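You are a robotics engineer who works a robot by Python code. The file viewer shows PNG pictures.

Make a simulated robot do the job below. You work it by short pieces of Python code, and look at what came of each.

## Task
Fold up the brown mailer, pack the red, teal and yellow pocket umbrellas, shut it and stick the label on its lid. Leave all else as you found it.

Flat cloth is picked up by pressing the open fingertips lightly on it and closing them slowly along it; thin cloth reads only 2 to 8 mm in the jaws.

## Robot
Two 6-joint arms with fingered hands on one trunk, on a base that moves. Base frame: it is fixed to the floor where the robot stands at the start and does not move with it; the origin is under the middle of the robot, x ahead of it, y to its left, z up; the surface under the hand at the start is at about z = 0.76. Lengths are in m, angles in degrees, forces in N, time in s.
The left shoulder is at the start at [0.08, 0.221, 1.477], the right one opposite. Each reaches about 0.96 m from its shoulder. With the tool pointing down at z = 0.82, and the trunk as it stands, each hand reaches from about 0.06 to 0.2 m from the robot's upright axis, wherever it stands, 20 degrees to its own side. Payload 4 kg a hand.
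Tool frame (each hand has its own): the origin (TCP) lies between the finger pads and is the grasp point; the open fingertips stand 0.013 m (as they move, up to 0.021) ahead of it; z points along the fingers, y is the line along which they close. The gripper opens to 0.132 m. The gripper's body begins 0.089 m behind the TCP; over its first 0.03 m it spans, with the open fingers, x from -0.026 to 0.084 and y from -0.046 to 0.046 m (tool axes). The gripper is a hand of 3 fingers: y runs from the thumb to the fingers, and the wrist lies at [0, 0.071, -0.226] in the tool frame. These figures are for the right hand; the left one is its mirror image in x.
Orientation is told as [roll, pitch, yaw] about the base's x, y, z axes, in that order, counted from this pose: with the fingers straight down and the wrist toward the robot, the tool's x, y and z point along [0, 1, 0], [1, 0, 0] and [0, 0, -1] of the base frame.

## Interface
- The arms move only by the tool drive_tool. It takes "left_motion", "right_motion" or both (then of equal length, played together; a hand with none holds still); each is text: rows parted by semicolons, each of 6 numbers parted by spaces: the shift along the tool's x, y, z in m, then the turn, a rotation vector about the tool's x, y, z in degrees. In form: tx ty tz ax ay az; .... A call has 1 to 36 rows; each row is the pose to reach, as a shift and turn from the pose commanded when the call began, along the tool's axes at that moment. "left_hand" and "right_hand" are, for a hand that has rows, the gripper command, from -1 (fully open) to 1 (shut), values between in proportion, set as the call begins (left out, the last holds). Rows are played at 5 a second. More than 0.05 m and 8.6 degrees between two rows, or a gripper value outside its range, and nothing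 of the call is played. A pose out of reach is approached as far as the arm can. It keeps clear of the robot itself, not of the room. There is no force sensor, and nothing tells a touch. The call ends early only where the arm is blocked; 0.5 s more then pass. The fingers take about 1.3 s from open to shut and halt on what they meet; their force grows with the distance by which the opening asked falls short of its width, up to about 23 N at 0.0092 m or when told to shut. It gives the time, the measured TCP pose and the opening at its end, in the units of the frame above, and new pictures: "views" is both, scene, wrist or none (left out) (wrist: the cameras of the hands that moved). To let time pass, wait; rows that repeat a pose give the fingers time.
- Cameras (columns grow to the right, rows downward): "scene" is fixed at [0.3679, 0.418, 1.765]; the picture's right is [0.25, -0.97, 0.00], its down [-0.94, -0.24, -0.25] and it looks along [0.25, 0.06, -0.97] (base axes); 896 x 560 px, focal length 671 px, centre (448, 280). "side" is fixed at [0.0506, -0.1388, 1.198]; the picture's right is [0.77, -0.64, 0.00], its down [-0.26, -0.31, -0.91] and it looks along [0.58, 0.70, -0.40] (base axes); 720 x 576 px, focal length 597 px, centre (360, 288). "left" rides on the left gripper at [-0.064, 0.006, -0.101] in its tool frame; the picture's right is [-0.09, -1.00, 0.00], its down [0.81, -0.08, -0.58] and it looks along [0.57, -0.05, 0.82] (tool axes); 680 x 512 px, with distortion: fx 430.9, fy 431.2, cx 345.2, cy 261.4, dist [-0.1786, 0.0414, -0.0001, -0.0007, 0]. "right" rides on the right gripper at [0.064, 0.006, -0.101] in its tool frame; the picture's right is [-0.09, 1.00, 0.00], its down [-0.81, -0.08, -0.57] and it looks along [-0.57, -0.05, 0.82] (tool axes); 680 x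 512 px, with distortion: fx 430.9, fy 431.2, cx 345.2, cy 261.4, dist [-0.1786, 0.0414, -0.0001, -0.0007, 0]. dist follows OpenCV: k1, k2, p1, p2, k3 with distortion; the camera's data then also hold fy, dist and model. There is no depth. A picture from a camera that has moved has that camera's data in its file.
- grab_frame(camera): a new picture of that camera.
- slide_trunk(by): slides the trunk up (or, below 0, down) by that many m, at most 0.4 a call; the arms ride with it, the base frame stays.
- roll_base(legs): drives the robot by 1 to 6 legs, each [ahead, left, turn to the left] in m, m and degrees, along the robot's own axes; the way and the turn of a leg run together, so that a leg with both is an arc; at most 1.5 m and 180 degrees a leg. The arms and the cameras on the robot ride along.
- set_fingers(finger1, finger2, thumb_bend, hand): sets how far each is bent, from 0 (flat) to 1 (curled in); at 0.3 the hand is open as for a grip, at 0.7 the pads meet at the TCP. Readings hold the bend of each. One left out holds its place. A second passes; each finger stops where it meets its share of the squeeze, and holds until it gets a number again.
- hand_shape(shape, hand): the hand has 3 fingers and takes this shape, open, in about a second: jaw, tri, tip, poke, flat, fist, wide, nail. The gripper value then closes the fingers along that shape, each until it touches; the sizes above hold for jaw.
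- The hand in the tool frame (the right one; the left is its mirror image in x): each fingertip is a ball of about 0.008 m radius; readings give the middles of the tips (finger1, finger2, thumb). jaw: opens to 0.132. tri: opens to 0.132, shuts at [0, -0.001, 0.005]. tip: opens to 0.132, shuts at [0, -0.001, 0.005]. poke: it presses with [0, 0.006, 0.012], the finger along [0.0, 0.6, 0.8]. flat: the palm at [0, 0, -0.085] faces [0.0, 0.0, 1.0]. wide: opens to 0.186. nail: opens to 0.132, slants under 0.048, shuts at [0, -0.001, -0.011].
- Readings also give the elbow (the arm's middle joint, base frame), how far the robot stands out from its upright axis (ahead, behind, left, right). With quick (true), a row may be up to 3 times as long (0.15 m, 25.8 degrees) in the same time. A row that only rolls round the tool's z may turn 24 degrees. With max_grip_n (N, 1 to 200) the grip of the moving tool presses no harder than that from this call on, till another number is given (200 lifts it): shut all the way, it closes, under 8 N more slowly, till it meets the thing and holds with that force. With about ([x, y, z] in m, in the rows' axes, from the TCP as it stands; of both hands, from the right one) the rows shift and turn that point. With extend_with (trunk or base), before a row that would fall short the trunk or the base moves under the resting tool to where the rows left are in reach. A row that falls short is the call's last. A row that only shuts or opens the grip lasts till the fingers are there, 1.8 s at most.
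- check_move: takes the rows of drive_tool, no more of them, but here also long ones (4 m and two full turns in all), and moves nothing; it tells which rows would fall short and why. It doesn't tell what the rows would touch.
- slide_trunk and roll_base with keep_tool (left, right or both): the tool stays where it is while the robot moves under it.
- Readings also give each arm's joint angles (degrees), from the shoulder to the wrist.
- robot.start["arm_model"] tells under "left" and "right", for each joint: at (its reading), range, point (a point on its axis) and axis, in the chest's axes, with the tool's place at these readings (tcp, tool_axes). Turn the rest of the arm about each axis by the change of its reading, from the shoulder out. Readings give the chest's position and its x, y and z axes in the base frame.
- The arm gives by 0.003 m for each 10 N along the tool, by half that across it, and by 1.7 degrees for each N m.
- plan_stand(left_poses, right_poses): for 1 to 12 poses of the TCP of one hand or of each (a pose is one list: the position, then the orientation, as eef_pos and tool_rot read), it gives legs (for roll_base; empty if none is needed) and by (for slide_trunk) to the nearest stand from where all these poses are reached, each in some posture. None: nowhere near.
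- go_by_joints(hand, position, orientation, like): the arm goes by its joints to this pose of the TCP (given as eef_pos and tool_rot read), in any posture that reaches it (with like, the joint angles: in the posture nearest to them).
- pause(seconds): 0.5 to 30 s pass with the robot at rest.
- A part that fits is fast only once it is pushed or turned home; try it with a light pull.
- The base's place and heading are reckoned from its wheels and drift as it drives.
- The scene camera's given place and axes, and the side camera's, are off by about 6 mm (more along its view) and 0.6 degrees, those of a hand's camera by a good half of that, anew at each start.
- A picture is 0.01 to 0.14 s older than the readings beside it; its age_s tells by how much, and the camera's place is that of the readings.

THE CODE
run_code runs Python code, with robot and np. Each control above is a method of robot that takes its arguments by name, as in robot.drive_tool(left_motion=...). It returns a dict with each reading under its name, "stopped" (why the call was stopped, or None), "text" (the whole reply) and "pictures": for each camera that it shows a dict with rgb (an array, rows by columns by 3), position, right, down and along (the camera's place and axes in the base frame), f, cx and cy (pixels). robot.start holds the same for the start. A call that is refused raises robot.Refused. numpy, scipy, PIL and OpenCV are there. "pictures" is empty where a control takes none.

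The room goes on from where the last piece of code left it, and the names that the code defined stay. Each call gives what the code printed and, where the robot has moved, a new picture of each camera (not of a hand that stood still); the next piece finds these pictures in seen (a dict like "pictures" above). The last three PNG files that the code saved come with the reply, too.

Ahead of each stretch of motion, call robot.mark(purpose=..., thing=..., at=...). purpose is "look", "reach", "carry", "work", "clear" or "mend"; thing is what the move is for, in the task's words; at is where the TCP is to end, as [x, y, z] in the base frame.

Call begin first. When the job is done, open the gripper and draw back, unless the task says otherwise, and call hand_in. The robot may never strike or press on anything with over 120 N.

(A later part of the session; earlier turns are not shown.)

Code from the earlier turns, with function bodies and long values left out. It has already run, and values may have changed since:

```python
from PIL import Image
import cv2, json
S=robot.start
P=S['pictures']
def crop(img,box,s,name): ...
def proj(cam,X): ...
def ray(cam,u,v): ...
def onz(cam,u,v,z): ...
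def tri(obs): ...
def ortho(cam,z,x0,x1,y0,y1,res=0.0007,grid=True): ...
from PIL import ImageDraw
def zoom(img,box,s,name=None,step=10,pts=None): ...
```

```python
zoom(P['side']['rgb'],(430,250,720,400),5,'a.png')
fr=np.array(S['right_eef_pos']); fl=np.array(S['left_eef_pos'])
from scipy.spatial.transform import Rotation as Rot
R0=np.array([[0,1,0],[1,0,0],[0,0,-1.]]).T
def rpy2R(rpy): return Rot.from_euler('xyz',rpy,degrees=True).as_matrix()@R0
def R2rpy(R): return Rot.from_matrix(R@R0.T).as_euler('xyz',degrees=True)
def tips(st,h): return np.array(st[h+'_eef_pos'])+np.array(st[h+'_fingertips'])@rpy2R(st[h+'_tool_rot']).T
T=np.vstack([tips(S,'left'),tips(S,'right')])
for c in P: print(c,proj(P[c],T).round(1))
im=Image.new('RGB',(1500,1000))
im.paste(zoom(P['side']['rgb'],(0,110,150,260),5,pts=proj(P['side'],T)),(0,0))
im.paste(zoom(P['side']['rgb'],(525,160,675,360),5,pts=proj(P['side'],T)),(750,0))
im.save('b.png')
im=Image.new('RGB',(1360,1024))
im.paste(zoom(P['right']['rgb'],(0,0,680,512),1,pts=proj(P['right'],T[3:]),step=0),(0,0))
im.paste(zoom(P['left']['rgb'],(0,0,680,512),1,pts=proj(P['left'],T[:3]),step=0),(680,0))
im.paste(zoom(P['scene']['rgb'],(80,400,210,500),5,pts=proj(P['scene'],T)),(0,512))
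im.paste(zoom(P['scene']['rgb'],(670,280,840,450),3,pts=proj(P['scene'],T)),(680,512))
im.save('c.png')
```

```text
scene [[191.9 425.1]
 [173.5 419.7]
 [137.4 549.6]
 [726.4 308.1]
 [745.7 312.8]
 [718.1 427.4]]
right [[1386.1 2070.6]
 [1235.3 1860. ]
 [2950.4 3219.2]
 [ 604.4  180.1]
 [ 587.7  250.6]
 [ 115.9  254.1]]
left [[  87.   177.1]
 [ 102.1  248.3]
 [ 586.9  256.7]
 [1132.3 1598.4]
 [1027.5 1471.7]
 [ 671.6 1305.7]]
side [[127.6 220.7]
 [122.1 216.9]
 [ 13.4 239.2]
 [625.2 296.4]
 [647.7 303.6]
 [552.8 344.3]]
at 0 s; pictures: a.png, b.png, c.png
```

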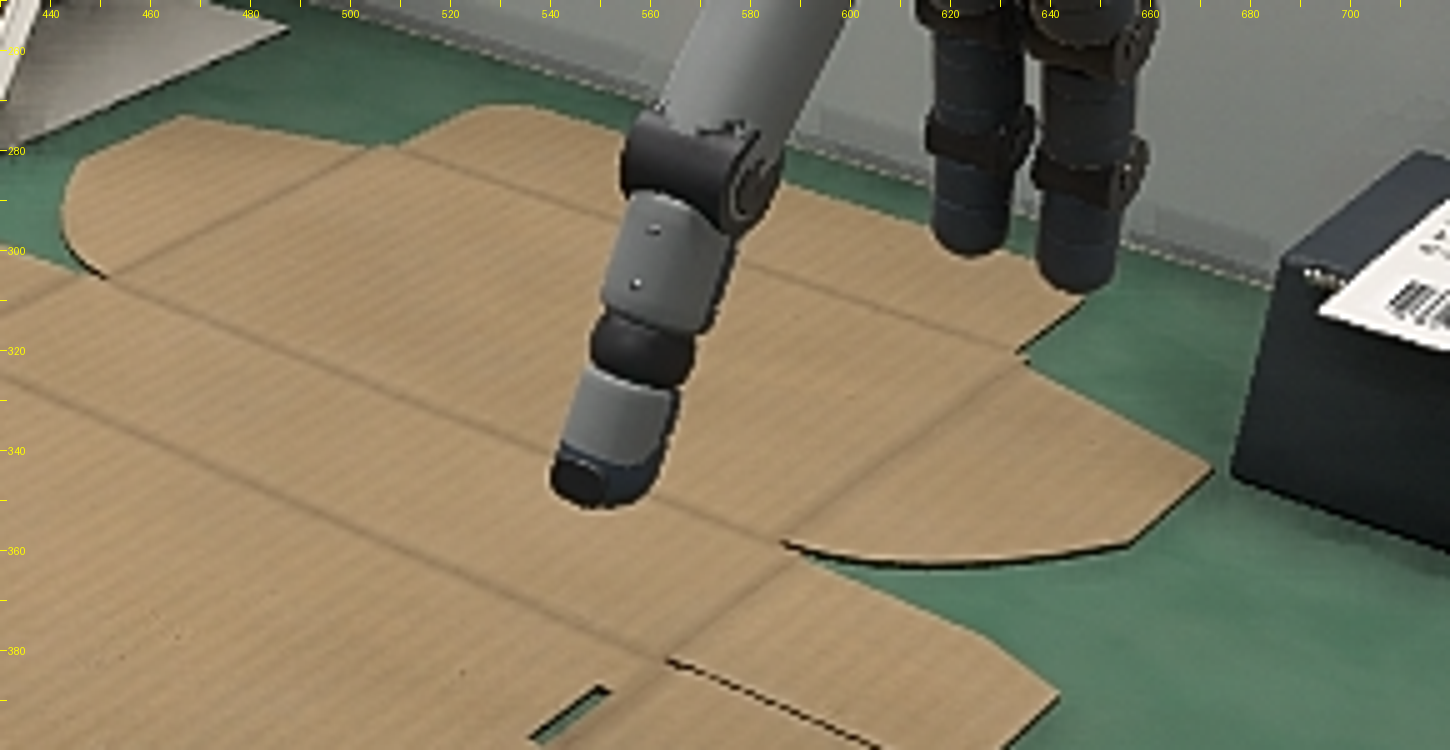

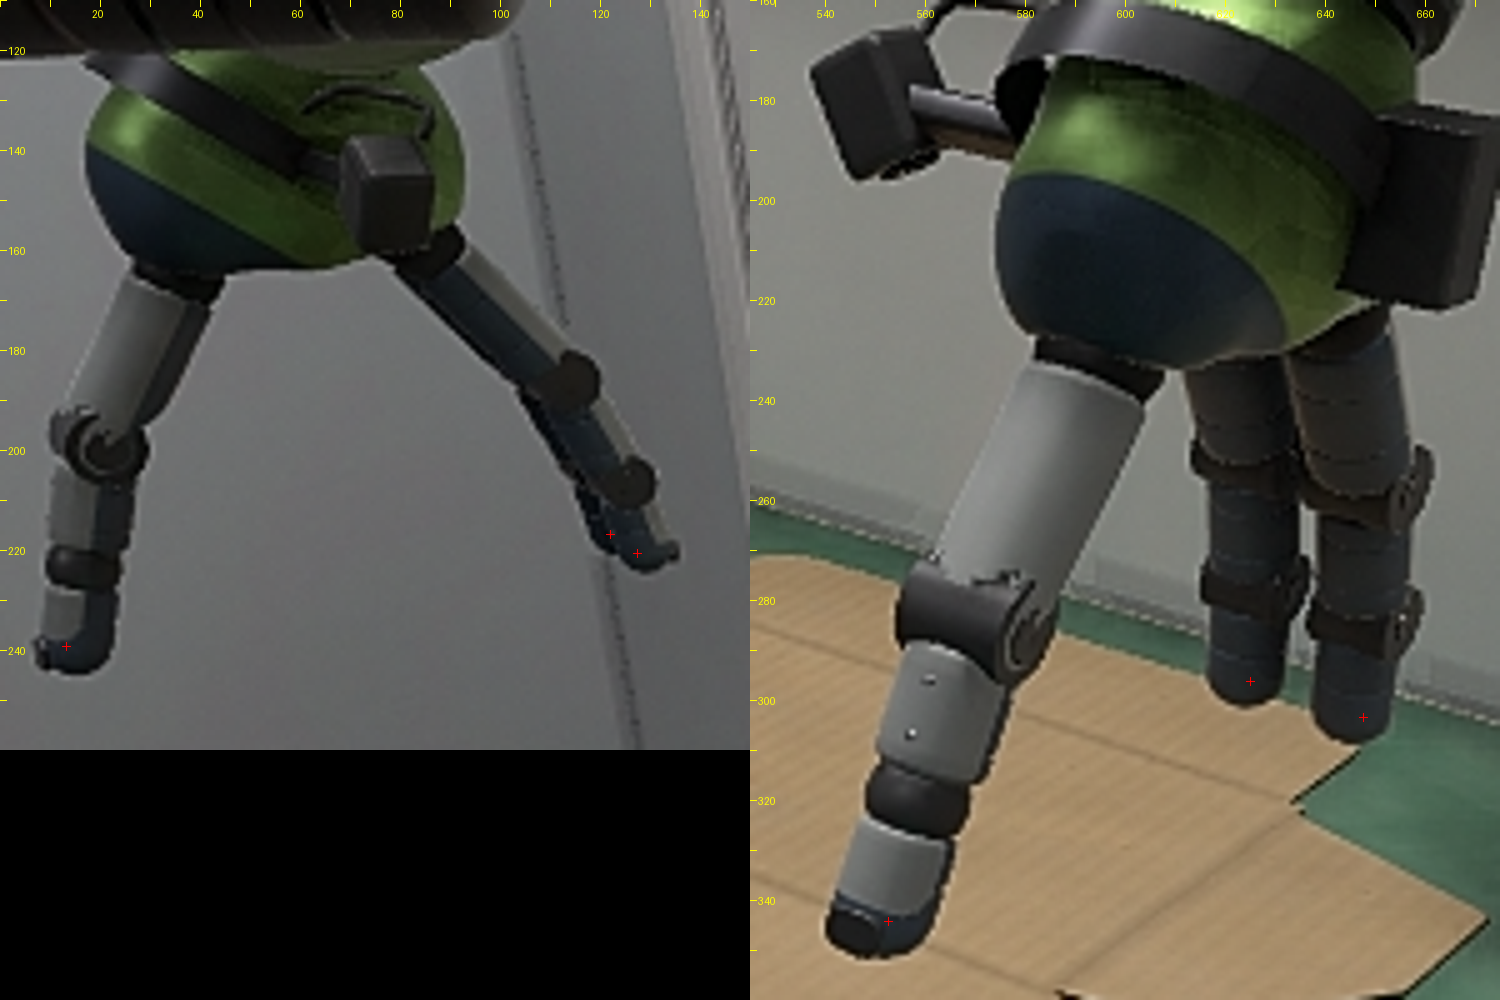

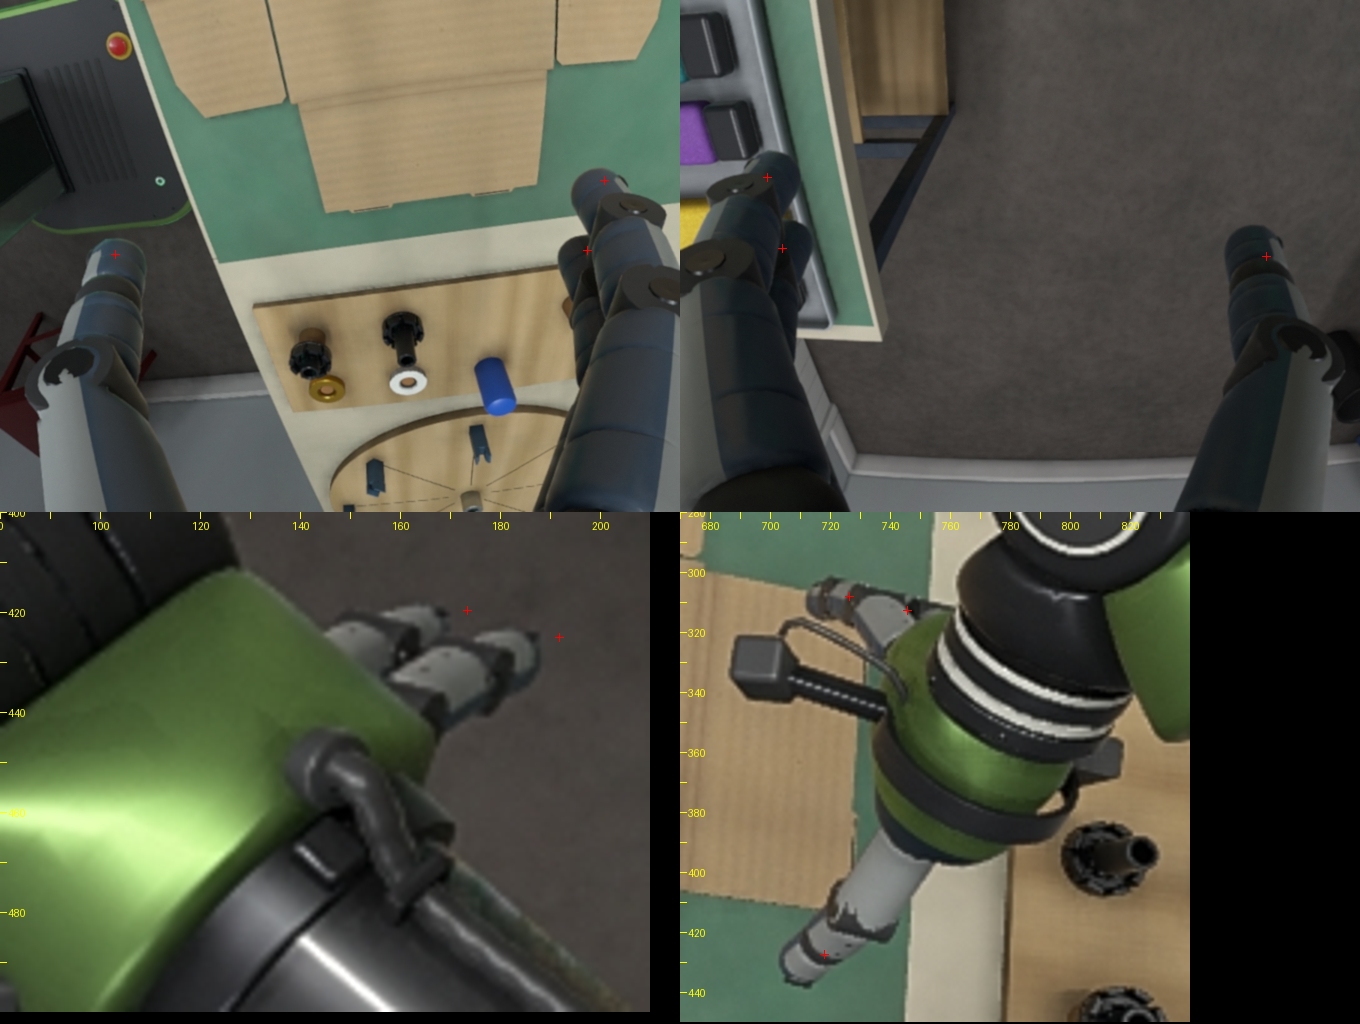

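```python
from scipy.optimize import least_squares
def corr(cam,p):
    # p: shift (camera axes), rotvec (camera axes)
    B=np.stack([cam['right'],cam['down'],cam['along']],1)
    U,_,Vt=np.linalg.svd(B); B=U@Vt
    B2=B@Rot.from_rotvec(p[3:]).as_matrix()
    c=dict(cam); c['position']=np.array(cam['position'])+B@p[:3]; c['right'],c['down'],c['along']=B2.T
    return c
sa=lambda x,y:(560+x/5,220+y/5); sb=lambda x,y:(325+x/5,200+y/5); sc=lambda x,y:(430+x/5,75+y/5)
da=lambda x,y:(400+x/4.5,340+y/4.5); db=lambda x,y:(255+x/4.5,255+y/4.5); dc=lambda x,y:(430+x/5,250+y/5)
ra=lambda x,y:(130+x/2.6,y/2.6)
OB={
'slotRB':dict(scene=sa(302,466),side=da(647,238)),
'slotRF':dict(scene=sa(269,756),side=da(470,372)),
'slotLB':dict(scene=sb(670,430),side=db(659,326)),
'slotLF':dict(scene=sb(620,712),side=db(469,416)),
'baseRF':dict(scene=sa(267,898),side=da(390,450)),
'baseRB':dict(scene=sa(326,339),side=da(735,188)),
'baseLF':dict(scene=sb(583,847),side=db(368,456)),
'baseLB':dict(scene=sb(680,300),side=db(730,286)),
'earRB1':dict(scene=sa(601,202),side=da(1089,218),right=ra(1316,154)),
'earRB2':dict(scene=sa(524,151),side=da(1022,166),right=ra(1372,48)),
'earRF1':dict(scene=sa(519,1143),side=da(533,730),right=ra(196,306)),
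'earRF2':dict(scene=sa(430,1173),side=da(410,701),right=ra(120,222)),
'outRF':dict(scene=sa(543,943),side=da(682,608),right=ra(420,270)),
'outRB':dict(scene=sa(591,383),side=da(1008,311),right=ra(1102,180)),
'innRF':dict(side=da(1043,780),right=ra(510,554)),
'innRB':dict(side=da(1315,457),right=ra(1059,479)),
'frontR':dict(scene=sa(236,1159),side=da(200,593)),
'frontL':dict(scene=sb(540,1104),side=db(183,552)),
'notch':dict(scene=sb(976,1144),side=db(497,714)),
'earLF1':dict(scene=sb(284,995),side=db(72,432)),
'earLF2':dict(scene=sb(358,1052),side=db(86,474)),
'earLB1':dict(scene=sb(461,86),side=db(680,173)),
'innLF':dict(scene=sb(50,727),side=db(83,284)),
'innLB':dict(scene=sb(158,235),side=db(405,157)),
'outLF':dict(scene=sb(315,798),side=db(208,371)),
'wingL1':dict(scene=sc(80,287),side=dc(183,115)),
'wingR1':dict(scene=sc(1231,471),side=dc(1214,467)),
'wingR2':dict(scene=sc(1215,650),side=dc(1130,543)),
'lidRB':dict(scene=sc(1029,352),side=dc(1028,357)),
'lidRF':dict(scene=sc(975,822),side=dc(781,542)),
'lidLF':dict(scene=sc(221,693),side=dc(106,277)),
}
FT=[('scene',T[0],(183.3,429)),('scene',T[1],(164.5,423.5)),('scene',T[5],(709.5,431)),
    ('side',T[2],(15.5,238.5)),('side',T[0],(128.5,219)),('side',T[5],(551.5,342.5)),('side',T[3],(624.2,294)),('side',T[4],(645,301)),
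    ('right',T[3],(599,194)),('right',T[5],(117,265))]
names=list(OB); cn=['scene','side','right']
sig={'scene':[.005,.005,.009]+[.008]*3,'side':[.005,.005,.009]+[.008]*3,'right':[.003,.003,.005]+[.005]*3}
X0=np.array([tri([(P[c],*uv) for c,uv in OB[n].items()])[0] for n in names])
def res(v):
    C={c:corr(P[c],v[6*i:6*i+6]) for i,c in enumerate(cn)}; X=v[18:-1].reshape(-1,3); r=[]
    for n,x in zip(names,X):
        for c,uv in OB[n].items(): r+=list((proj(C[c],x)-uv)/0.5)
        if n[:4] in('slot','base'): r.append((x[2]-v[-1])/0.0003)
    for c,x,uv in FT: r+=list((proj(C[c],x)-uv)/(3 if c=='right' else 1))
    for i,c in enumerate(cn): r+=list(v[6*i:6*i+6]/sig[c])
    return np.array(r)
sol=least_squares(res,np.r_[np.zeros(18),X0.ravel(),0.762])
v=sol.x; CORR={c:v[6*i:6*i+6] for i,c in enumerate(cn)}
print(sol.cost,{c:CORR[c].round(4) for c in cn},v[-1])
XP=dict(zip(names,v[18:-1].reshape(-1,3)))
ctr=np.mean([XP[n] for n in names if n[:4] in('slot',)],0)
d=(XP['slotLB']+XP['slotLF']-XP['slotRB']-XP['slotRF']); yaw0=np.arctan2(-d[0],d[1]); print(ctr,np.degrees(yaw0))
Rb=Rot.from_euler('z',yaw0).as_matrix()
for n in names: print(n,XP[n].round(4),((XP[n]-ctr)@Rb*1000).round(1))
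```

```text
16.09774176064153 {'scene': array([0.0048, 0.0003, 0.0003, 0.0052, 0.0067, 0.0037]), 'side': array([ 0.0035, -0.0021, -0.0038, -0.0062, -0.0049,  0.0015]), 'right': array([ 0.0001, -0.0032, -0.0018,  0.0025,  0.0046, -0.0038])} 0.7612824816261284
[0.59133571 0.32709897 0.76129319] 4.252258001510043
slotRB [0.6454 0.2057 0.7613] [  44.9 -125.1    0. ]
slotRF [0.5559 0.199  0.7613] [ -44.9 -125.1    0. ]
slotLB [0.6269 0.4549 0.7613] [ 45.  124.8  -0. ]
slotLF [0.5372 0.4488 0.7613] [-45.  125.4  -0. ]
baseRF [0.5143 0.1918 0.7613] [ -86.8 -129.2   -0. ]
baseRB [0.6872 0.2049 0.7613] [  86.6 -128.9   -0. ]
baseLF [0.4954 0.4495 0.7613] [-86.6 129.1   0. ]
baseLB [0.6682 0.4618 0.7612] [ 8.670e+01  1.286e+02 -1.000e-01]
earRB1 [0.7517 0.1298 0.7617] [ 145.3 -208.7    0.4]
earRB2 [0.7617 0.1558 0.7622] [ 157.2 -183.4    0.9]
earRF1 [0.4626 0.1084 0.7617] [-144.6 -208.6    0.4]
earRF2 [0.4483 0.1319 0.7616] [-157.1 -184.     0.3]
outRF [0.5214 0.1106 0.7612] [-8.580e+01 -2.107e+02 -1.000e-01]
outRB [0.694  0.1227 0.7596] [  87.2 -211.4   -1.7]
innRF [0.5349 0.0288 0.762 ] [ -78.4 -293.3    0.7]
innRB [0.6923 0.0402 0.7612] [ 7.940e+01 -2.936e+02 -1.000e-01]
frontR [0.4386 0.1868 0.7608] [-162.7 -128.6   -0.5]
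frontL [0.4197 0.4428 0.7602] [-162.6  128.1   -1.1]
notch [0.4386 0.3171 0.763 ] [-153.     1.4    1.7]
earLF1 [0.4315 0.5241 0.7609] [-144.8  208.3   -0.3]
earLF2 [0.4209 0.4985 0.7611] [-157.3  183.6   -0.2]
earLB1 [0.7216 0.5458 0.7596] [146.2 208.5  -1.6]
innLF [0.4915 0.6141 0.7597] [-78.2 293.6  -1.6]
innLB [0.6491 0.6259 0.7601] [ 79.7 293.7  -1.2]
outLF [0.4899 0.5311 0.7598] [-86.  211.   -1.5]
wingL1 [0.8757 0.5385 0.7599] [299.2 189.8  -1.4]
wingR1 [0.9037 0.1602 0.7605] [ 299.2 -189.6   -0.8]
wingR2 [0.8411 0.1551 0.7607] [ 236.3 -190.1   -0.6]
lidRB [0.9293 0.2312 0.7606] [ 329.9 -120.7   -0.7]
lidRF [0.7653 0.219  0.7605] [ 165.5 -120.7   -0.8]
lidLF [0.7483 0.4604 0.7601] [166.4 121.3  -1.2]
at 0 s; pictures: none, as the robot has not moved
```

```python
def C(cam,name): return corr(cam,CORR[name]) if name in CORR else cam
sd=C(P['side'],'side'); sn=C(P['scene'],'scene')
def ontool(cam,uv,st,h,x):
    R=rpy2R(st[h+'_tool_rot']);p=np.array(st[h+'_eef_pos']); o,d=ray(cam,*uv)
    o=(o-p)@R; d=d@R; return o+d*(x-o[0])/d[0]
for n,uv,x in [('th base',(35.5,164),0),('th k1',(20,200),0),('th k2',(16.5,223.5),0),('th tip',(15.5,238.5),0),('th nail',(7.5,242),0),('f base',(86,159),-.012),('f k1',(114,186),-.012),('f k2',(126,206),-.012),('f tip',(128.5,219),-.012),('f nail',(135.5,221),-.012),('palm',(60,163.5),0),('bodyL',(17,140),0),('bodyR',(93,142),0)]:
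    print(n,(ontool(sd,uv,S,'left',x)*1000).round(0))
# table edges
for uv in [(100,373.2),(325,410),(480,433.5),(560,452),(650,466),(744,483)]: print('edge',((onz(sn,*uv,0.7595)-ctr)@Rb*1000).round(1))
print('back',((onz(sn,600,79,0.7595)-ctr)@Rb*1000).round(1))
zoom(P['scene']['rgb'],(70,180,340,400),5,'a.png')
zoom(P['side']['rgb'],(110,220,350,330),6,'b.png')
im=Image.new('RGB',(1400,900)); im.paste(zoom(P['scene']['rgb'],(670,80,790,200),7),(0,0)); im.paste(zoom(P['side']['rgb'],(660,270,720,370),8),(860,0)); im.save('c.png')
```

```text
th base [  0. -31. -89.]
th k1 [  0. -60. -45.]
th k2 [  0. -70. -15.]
th tip [  0. -76.   5.]
th nail [  0. -86.   8.]
f base [-12.  30. -89.]
f k1 [-12.  60. -46.]
f k2 [-12.  72. -15.]
f tip [-12.  73.   5.]
f nail [-12.  82.  10.]
palm [  0.  -2. -86.]
bodyL [   0.  -46. -122.]
bodyR [   0.   46. -109.]
edge [-179.7  629.6   -1.8]
edge [-174.8  287.7   -1.8]
edge [-168.9   57.4   -1.8]
edge [-174.9  -61.2   -1.8]
edge [-172.  -192.    -1.8]
edge [-172.3 -327.6   -1.8]
back [442.6 -49.2  -1.8]
at 0 s; pictures: a.png, b.png, c.png
```

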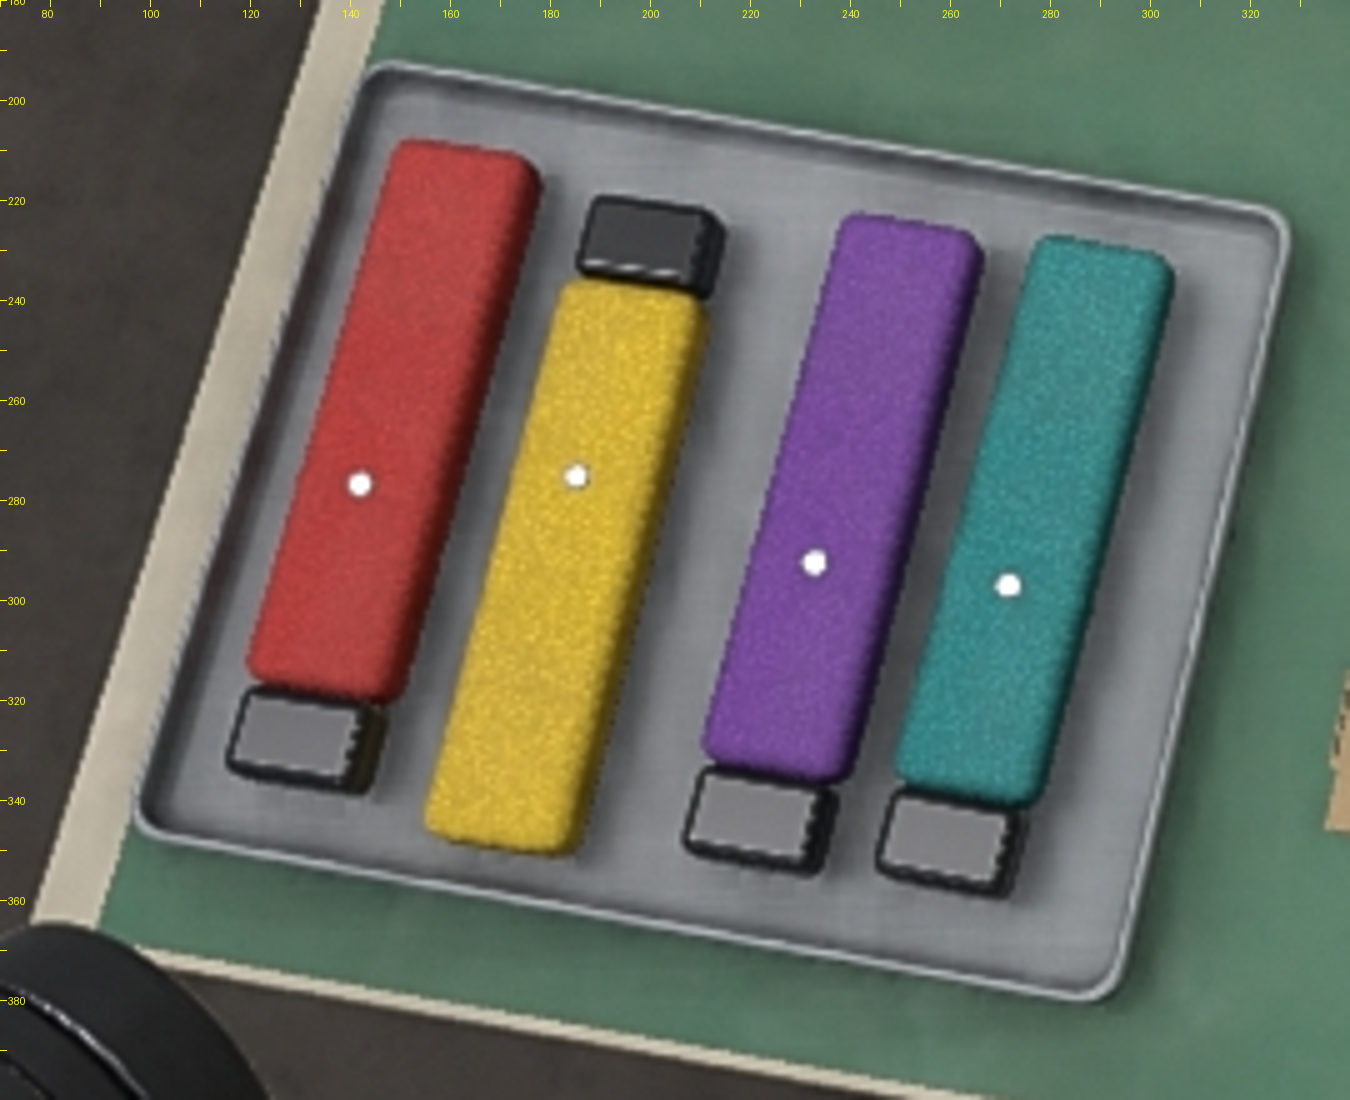

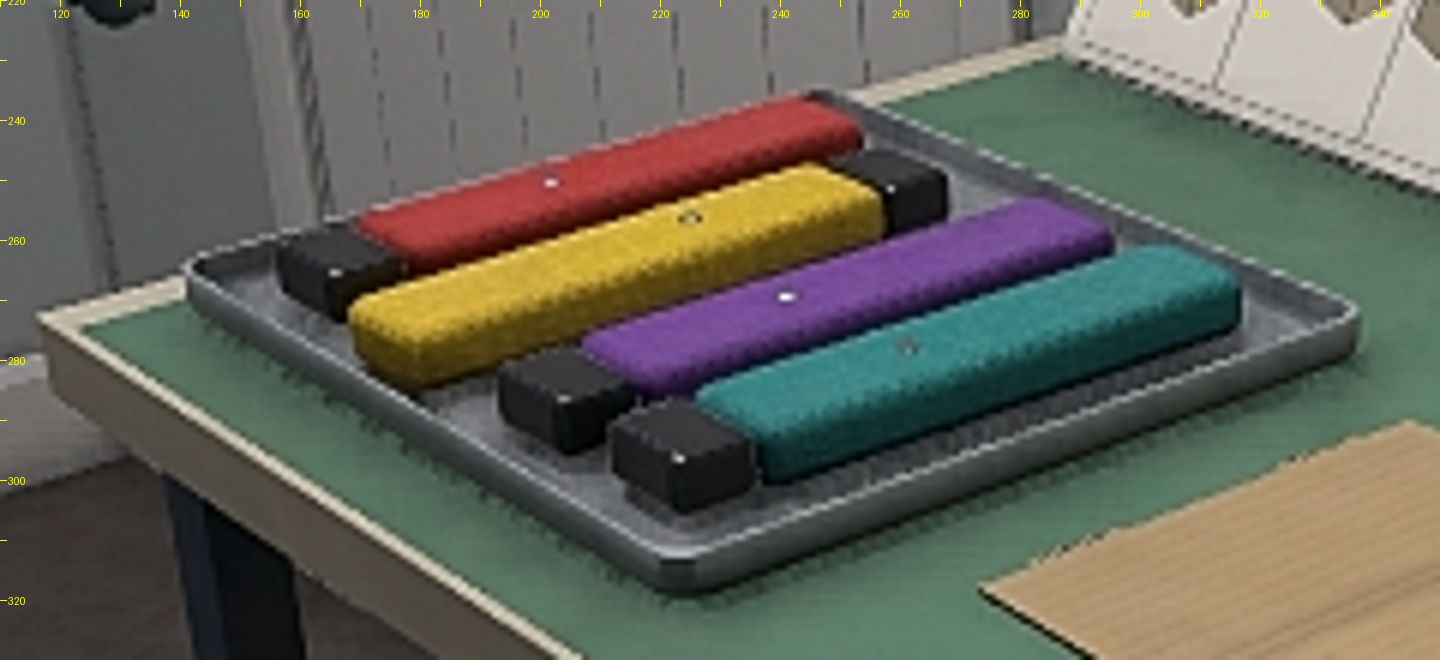

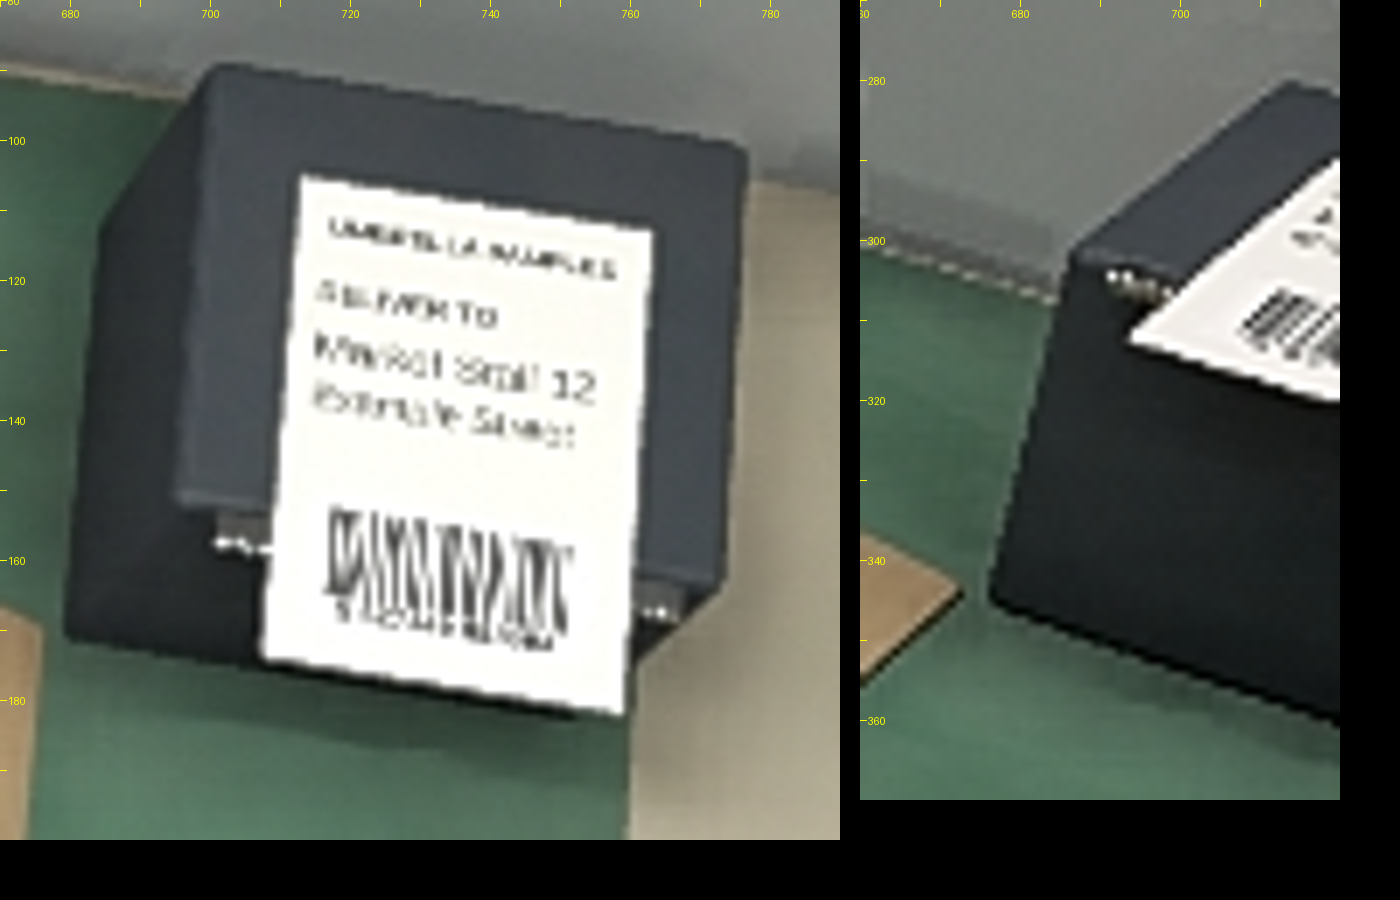

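```python
B0=lambda X:((np.asarray(X)-ctr)@Rb*1000).round(1)
ua=lambda x,y:(70+x/5,180+y/5); ub=lambda x,y:(110+x/6,220+y/6)
for n,a,b in [('red',ua(360,484),ub(551,183)),('yel',ua(576,475),ub(690,218)),('pur',ua(814,562),ub(786,297)),('teal',ua(1008,585),ub(908,347))]:
    X,e=tri([(sn,*a),(sd,*b)]); print(n,B0(X),np.round(e,4))
for n,a,b in [('label FL',(670+263/7,80+657/7),(660+(1128-860)/8,270+342/8)),('disp top FL',(670+176/7,80+500/7),(660+(1070-860)/8,270+255/8)),('disp bot FL',(670+64/7,80+638/7),(660+(990-860)/8,270+598/8)),('disp top BL',(670+212/7,80+64/7),(660+(1290-860)/8,270+82/8))]:
    X,e=tri([(sn,*a),(sd,*b)]); print(n,B0(X),np.round(e,4))
    if n=='label FL': zl=X[2]
for x,y in [(263,657),(624,714),(653,231),(301,175)]: print('label',B0(onz(sn,670+x/7,80+y/7,zl)))
def orthoB(cam,w,u0,u1,v0,v1,res=0.7,Tb=None,step=20):
    c,R=(ctr,Rb) if Tb is None else Tb
    us=np.arange(u1,u0,-res); vs=np.arange(v1,v0,-res)
    U,V=np.meshgrid(us,vs,indexing='ij')
    X=np.stack([U,V,np.full_like(U,w)],-1)/1000@R.T+c
    uv=proj(cam,X).astype(np.float32)-0.5
    im=cv2.remap(cam['rgb'],uv[...,0],uv[...,1],cv2.INTER_CUBIC)
    for x in np.arange(np.ceil(u0/step)*step,u1,step):
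        r=int(round((u1-x)/res)); cv2.line(im,(0,r),(8,r),(255,255,0),1); cv2.putText(im,'%d'%x,(10,r+4),0,0.35,(255,255,0),1)
    for y in np.arange(np.ceil(v0/step)*step,v1,step):
        cc=int(round((v1-y)/res)); cv2.line(im,(cc,0),(cc,8),(255,255,0),1); cv2.putText(im,'%d'%y,(cc-12,20),0,0.35,(255,255,0),1)
    return im
Image.fromarray(orthoB(sn,27,-200,140,300,700,0.35)).save('a.png')
Image.fromarray(orthoB(sn,0,-220,460,-400,400,0.6,step=40)).save('b.png')
```

```text
red [-28.8 599.5  20.3] [0.0006 0.0006]
yel [-15.2 535.3  21.9] [0.0005 0.0005]
pur [-29.3 458.   21.1] [0.0002 0.0002]
teal [-26.  398.6  21.7] [0.0004 0.0004]
label FL [ 262.5 -215.7   72.3] [0. 0.]
disp top FL [ 297.  -194.7   70.3] [0.0004 0.0004]
disp bot FL [ 2.966e+02 -1.949e+02 -1.000e-01] [0.0003 0.0003]
disp top BL [ 405.  -195.1   71.1] [0.0006 0.0006]
label [ 262.5 -215.7   72.3]
label [ 262.7 -293.    72.3]
label [ 379.4 -293.3   72.3]
label [ 379.6 -215.7   72.3]
at 0 s; pictures: a.png, b.png
```

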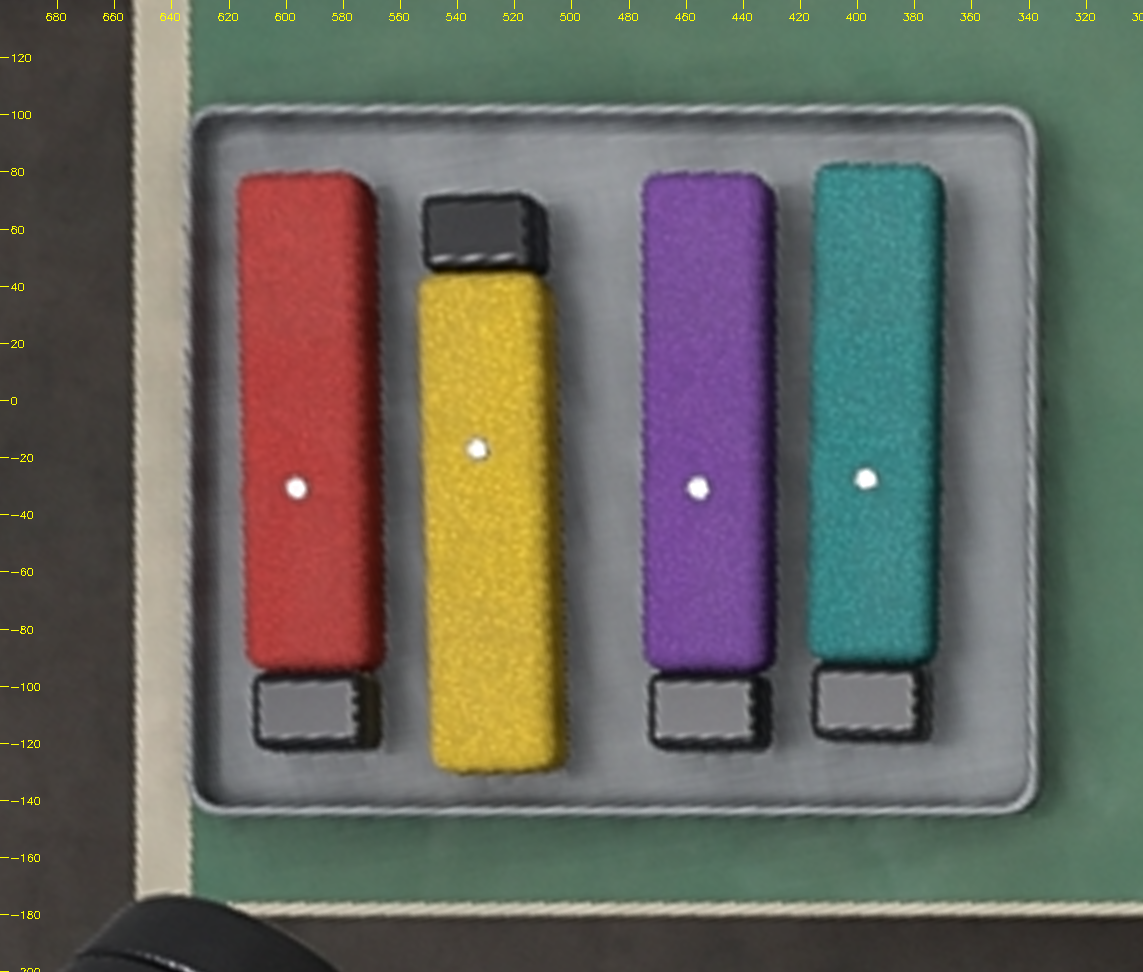

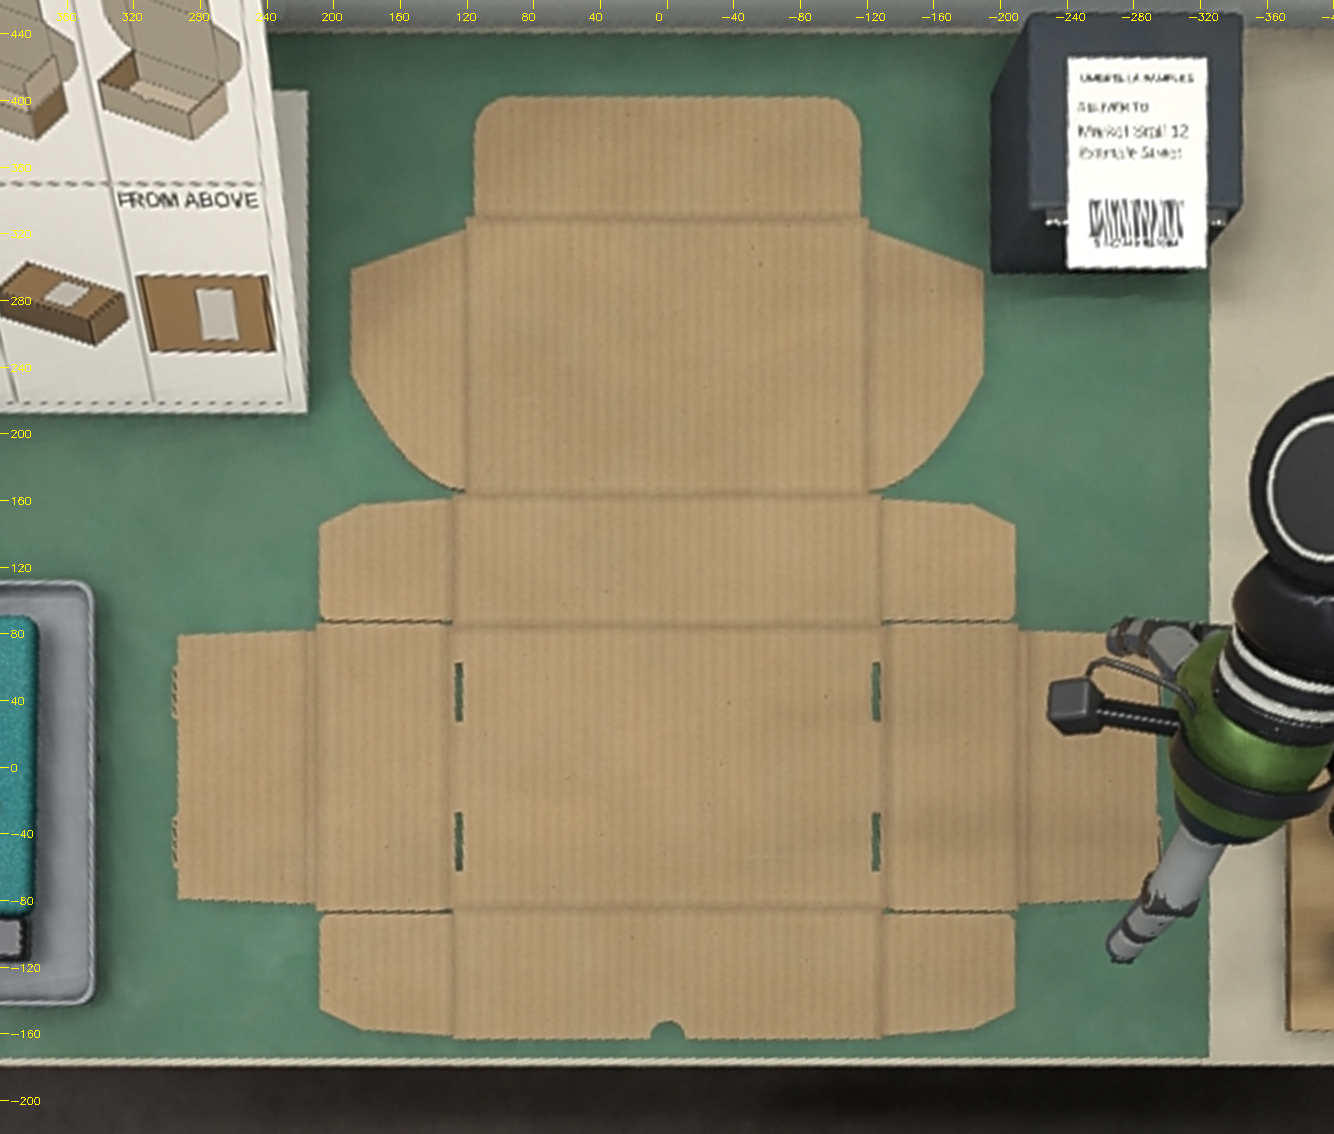

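```python
AM=S['arm_model']
def rv(a,t): return Rot.from_rotvec(np.asarray(a,float)/np.linalg.norm(a)*t).as_matrix()
def rod(a,t):
    K=np.array([[0,-a[2],a[1]],[a[2],0,-a[0]],[-a[1],a[0],0]]); return np.eye(3)+np.sin(t)*K+(1-np.cos(t))*K@K
JI=[0,1,3,4,5,6]
ARM={}
for h in AM:
    m=AM[h]; ax=np.array(m['axis'])[JI]; ax/=np.linalg.norm(ax,axis=1)[:,None]
    Rt=np.array(m['tool_axes']).T; U,_,Vt=np.linalg.svd(Rt)
    ARM[h]=dict(q0=np.array(m['at'])[JI],lim=np.array(m['range'])[JI],pt=np.array(m['point'])[JI],ax=ax,p=np.array(m['tcp']),R=U@Vt)
def fk(h,q):
    a=ARM[h];R=np.eye(3);t=np.zeros(3);pts=[];axs=[]
    for i in range(6):
        pts.append(R@a['pt'][i]+t);axs.append(R@a['ax'][i])
        Ri=rod(a['ax'][i],np.radians(q[i]-a['q0'][i])); t=t+R@(a['pt'][i]-Ri@a['pt'][i]); R=R@Ri
    return R@a['p']+t,R@a['R'],np.array(pts),np.array(axs)
def ik(h,p,R,q,it=60):
    q=np.array(q,float)
    for _ in range(it):
        p1,R1,pts,axs=fk(h,q); e=np.r_[p-p1,0.2*Rot.from_matrix(R@R1.T).as_rotvec()]
        if np.linalg.norm(e)<1e-4: break
        J=np.vstack([np.cross(axs,p1-pts).T,0.2*axs.T])
        dq=J.T@np.linalg.solve(J@J.T+1e-4*np.eye(6),e); n=np.abs(dq).max()
        q+=np.degrees(dq*min(1,0.3/n))
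    return q,np.linalg.norm(e)
def margin(h,q): l=ARM[h]['lim']; return np.minimum(q-l[:,0],l[:,1]-q).min()
# hand orientation in the table frame: psi (yaw), then lean 'tilt' of the fingers toward heading 'hd'
def ori(psi,tilt=0,hd=0):
    a=np.radians(hd); return rv([np.sin(a),-np.cos(a),0],np.radians(tilt))@rpy2R([0,0,psi])
print(ori(-90,50,0).round(2))
TH=np.array([0,-75,4.]); F1=np.array([12,74,5.])
def trial(D,dz,vb=0):
    # D: robot axis to table edge; box centre 40 mm behind the edge
    out=[]
    ch=np.array([-(D+0.04),vb,1.477+dz-0.761])
    L=[('right','back0',[215,-100,12],TH,ori(-45,50,45)),('right','back1',[30,-100,115],TH,ori(-45,50,45)),
       ('right','front0',[-140,-40,-25],0*TH,ori(-70,65,20)),('right','front1',[-70,-40,55],0*TH,ori(-70,60,20)),
       ('right','side0',[-62,-250,-12],TH,ori(-90,60,0)),('right','side1',[-45,-128,35],0*TH,ori(-90,0,0)),
       ('right','side2',[-45,-110,75],0*TH,ori(-90,30,90)),
       ('right','earB',[100,-190,45],TH,ori(-90,15,0)),
       ('left','hold0',[139,40,0],0*TH,ori(70,40,-20)),('left','hold1',[-65,40,-10],0*TH,ori(70,40,-20)),('left','hold2',[10,60,0],0*TH,ori(90,15,0)),
       ('left','umb',[114,598,10],0*TH,ori(-90,0,0)),('left','umbP',[114,598,10],0*TH,ori(90,0,0)),('left','put',[0,0,12],0*TH,ori(-180,0,0)),('left','putP',[0,0,12],0*TH,ori(180,0,0)),
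       ('right','label',[139+275,-255,72],0*TH,ori(-180,60,0)),('right','label2',[139+275,-255,72],0*TH,ori(0,80,0))]
    for h,n,x,off,R in L:
        p=(np.array(x)-R@off)/1000-ch
        best=None
        for q7 in (-120,0,120):
            q,e=ik(h,p,R,[0,30,70,0,-60,q7]); q[[3,5]]=(q[[3,5]]+180)%360-180
            sc_=margin(h,q)-1e4*e
            if best is None or sc_>best[0]: best=(sc_,q,e)
        _,q,e=best; el=fk(h,q)[2][2]+ch
        print('%5s %7s'%(h,n),q.round(0),'err %.3f marg %.0f'%(e,margin(h,q)),'elbow',(el*1000).round(0))
for D,dz in [(0.435,-0.1),(0.435,-0.2),(0.5,-0.2)]:
    print(D,dz); trial(D,dz)
```

```text
[[ 0.64  0.    0.77]
 [ 0.   -1.    0.  ]
 [ 0.77  0.   -0.64]]
0.435 -0.1
right   back0 [  9.  39.  27.  57. -85.   3.] err 0.027 marg 25 elbow [-134. -267.  351.]
right   back1 [  14.    6.   93.   62. -109.   28.] err 0.000 marg 6 elbow [-324. -242.  247.]
right  front0 [-28. -33.  92. 103. -34. -11.] err 0.000 marg 33 elbow [-550. -303.  280.]
right  front1 [-17. -30. 108.  69. -47.  26.] err 0.000 marg 36 elbow [-544. -267.  271.]
right   side0 [ 52. -20.  91.  67. -88.   1.] err 0.000 marg 27 elbow [-454. -152.  250.]
right   side1 [ -4.  -4. 104.  40. -95.  99.] err 0.000 marg 20 elbow [-388. -223.  239.]
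right   side2 [  10.   -4.   99.   71. -101.   92.] err 0.000 marg 14 elbow [-384. -226.  239.]
right    earB [ 14.  11.  87.  42. -94.  75.] err 0.000 marg 21 elbow [-293. -250.  255.]
 left   hold0 [ -8.   9.  74.  54. -65.  47.] err 0.000 marg 50 elbow [-304.  204.  252.]
 left   hold1 [-16. -22. 102.  53. -58.  50.] err 0.000 marg 44 elbow [-496.  246.  254.]
 left   hold2 [-14.  -3.  96.  37. -72.  93.] err 0.000 marg 43 elbow [-381.  214.  240.]
 left     umb [  31.   42.   32.  -40.  -58. -104.] err 0.000 marg 30 elbow [-159.  362.  364.]
 left    umbP [ 41.  54.  12.  29. -88.  42.] err 0.047 marg 10 elbow [-152.  433.  431.]
 left     put [ -34.    2.   94.  -24.  -63. -142.] err 0.000 marg 30 elbow [-357.  191.  243.]
 left    putP [ -34.    2.   94.  -24.  -63. -142.] err 0.000 marg 30 elbow [-357.  191.  243.]
right   label [  3.  40.  22. 176. -38.   3.] err 0.042 marg -12 elbow [-130. -238.  352.]
right  label2 [  3.  41.  27.   3. -29.  -4.] err 0.023 marg 25 elbow [-123. -238.  359.]
0.435 -0.2
right   back0 [ 10.  40.  41.  59. -96.  14.] err 0.000 marg 19 elbow [-133. -270.  253.]
right   back1 [  14.    9.  106.   68. -116.   44.] err 0.000 marg -1 elbow [-307. -247.  151.]
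right  front0 [-28. -41. 114.  81. -33.  15.] err 0.000 marg 25 elbow [-588. -323.  205.]
right  front1 [-17. -32. 127.  58. -54.  45.] err 0.000 marg 20 elbow [-559. -272.  178.]
right   side0 [ 52. -24. 111.  67. -94.  15.] err 0.000 marg 21 elbow [-472. -130.  158.]
right   side1 [  -4.   -1.  118.   42. -108.  111.] err 0.000 marg 7 elbow [-367. -221.  140.]
right   side2 [  10.   -2.  114.   74. -106.  108.] err 0.000 marg 9 elbow [-371. -228.  140.]
right    earB [  14.   14.  101.   44. -106.   86.] err 0.000 marg 9 elbow [-277. -254.  161.]
 left   hold0 [ -8.   7.  93.  49. -76.  61.] err 0.000 marg 39 elbow [-313.  206.  150.]
 left   hold1 [-16. -24. 121.  47. -69.  64.] err 0.000 marg 26 elbow [-508.  249.  158.]
 left   hold2 [-14.  -2. 111.  35. -85. 103.] err 0.000 marg 30 elbow [-374.  212.  141.]
 left     umb [  31.   37.   59.  -35.  -75. -118.] err 0.000 marg 40 elbow [-181.  349.  239.]
 left    umbP [  41.   58.   19.   29. -104.   49.] err 0.017 marg 11 elbow [-144.  441.  352.]
 left     put [ -34.    4.  108.  -21.  -78. -148.] err 0.000 marg 24 elbow [-346.  184.  145.]
 left    putP [ -34.    4.  108.  -21.  -78. -148.] err 0.000 marg 24 elbow [-346.  184.  145.]
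right   label [   3.   38.   38.   -8.   24. -173.] err 0.000 marg -1 elbow [-139. -238.  243.]
right  label2 [  3.  39.  46.   3. -45.  -4.] err 0.000 marg 44 elbow [-133. -238.  249.]
0.5 -0.2
right   back0 [  9.  49.  27.  57. -90.  10.] err 0.028 marg 25 elbow [-160. -270.  298.]
right   back1 [  12.   18.   94.   66. -113.   41.] err 0.000 marg 2 elbow [-315. -256.  171.]
right  front0 [-17. -32. 110.  75. -45.  19.] err 0.000 marg 34 elbow [-621. -272.  177.]
right  front1 [-12. -22. 121.  57. -60.  46.] err 0.000 marg 26 elbow [-566. -246.  154.]
right   side0 [ 40. -17. 106.  67. -85.  22.] err 0.000 marg 30 elbow [-521. -174.  147.]
right   side1 [  -3.    8.  106.   42. -107.  109.] err 0.000 marg 8 elbow [-371. -218.  151.]
right   side2 [   8.    8.  103.   74. -104.  107.] err 0.000 marg 11 elbow [-375. -236.  150.]
right    earB [  13.   23.   87.   43. -102.   84.] err 0.000 marg 13 elbow [-286. -263.  186.]
 left   hold0 [ -7.  18.  79.  50. -74.  58.] err 0.000 marg 41 elbow [-314.  199.  171.]
 left   hold1 [-12. -14. 113.  48. -73.  64.] err 0.000 marg 34 elbow [-513.  229.  143.]
 left   hold2 [-12.   7. 100.  36. -85. 101.] err 0.000 marg 30 elbow [-378.  200.  150.]
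 left     umb [  28.   53.   29.  -38.  -66. -107.] err 0.000 marg 27 elbow [-180.  370.  321.]
 left    umbP [  38.   56.   27.   30. -102.   53.] err 0.050 marg 13 elbow [-202.  421.  338.]
 left     put [ -29.   12.   98.  -19.  -74. -152.] err 0.000 marg 20 elbow [-363.  163.  158.]
 left    putP [ -29.   12.   98.  -19.  -74. -152.] err 0.000 marg 20 elbow [-363.  163.  158.]
right   label [  3.  60.  -3. 177. -41.   3.] err 0.035 marg -13 elbow [-119. -240.  364.]
right  label2 [  3.  51.  26.   2. -37.  -4.] err 0.027 marg 24 elbow [-148. -239.  310.]
at 0 s; pictures: none, as the robot has not moved
```

```python
for uv in [(200,453),(400,457),(650,462)]: print('wall foot',B0(onz(P['left'],*uv,0)))
for uv in [(10,332),(100,303)]: print('wall foot side',B0(onz(sd,*uv,0)))
print('left hand',B0(fl),'right',B0(fr),'robot',B0([0,0,0.76]))
print('table corner',B0(onz(sd,110+38/6,220+315/6,0.7595)))
rc=C(P['right'],'right')
for uv in [(126,20),(165,130),(205,235)]: print('edge',B0(onz(rc,*uv,0.7595)))
for uv in [(140,200),(190,205),(60,232)]: print('base front',[B0(onz(rc,*uv,z))[:2] for z in (0.2,0.3)])
im=Image.new('RGB',(1440,900)); im.paste(zoom(P['side']['rgb'],(100,260,580,576),2.8,step=20),(0,0)); im.save('a.png')
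```

```text
wall foot [ 331.  2204.4 -761.3]
wall foot [-597.2 2194.2 -761.3]
wall foot [-2020.3  2409.9  -761.3]
wall foot side [-104.9 2208.9 -761.3]
wall foot side [ 284.6 2226.  -761.3]
left hand [-306.9  437.   177.9] right [ -49.9 -213.2  178.9] robot [-614.  -282.4   -1.3]
table corner [-180.   661.3   -1.8]
edge [-176.9 -137.3   -1.8]
edge [-176.3 -211.5   -1.8]
edge [-176.  -297.8   -1.8]
base front [array([-564.4, -485.4]), array([-502.2, -444.9])]
base front [array([-452.1, -519.2]), array([-403.2, -474.8])]
base front [array([-813.8, -526.5]), array([-722. , -481.2])]
at 0 s; pictures: a.png
```

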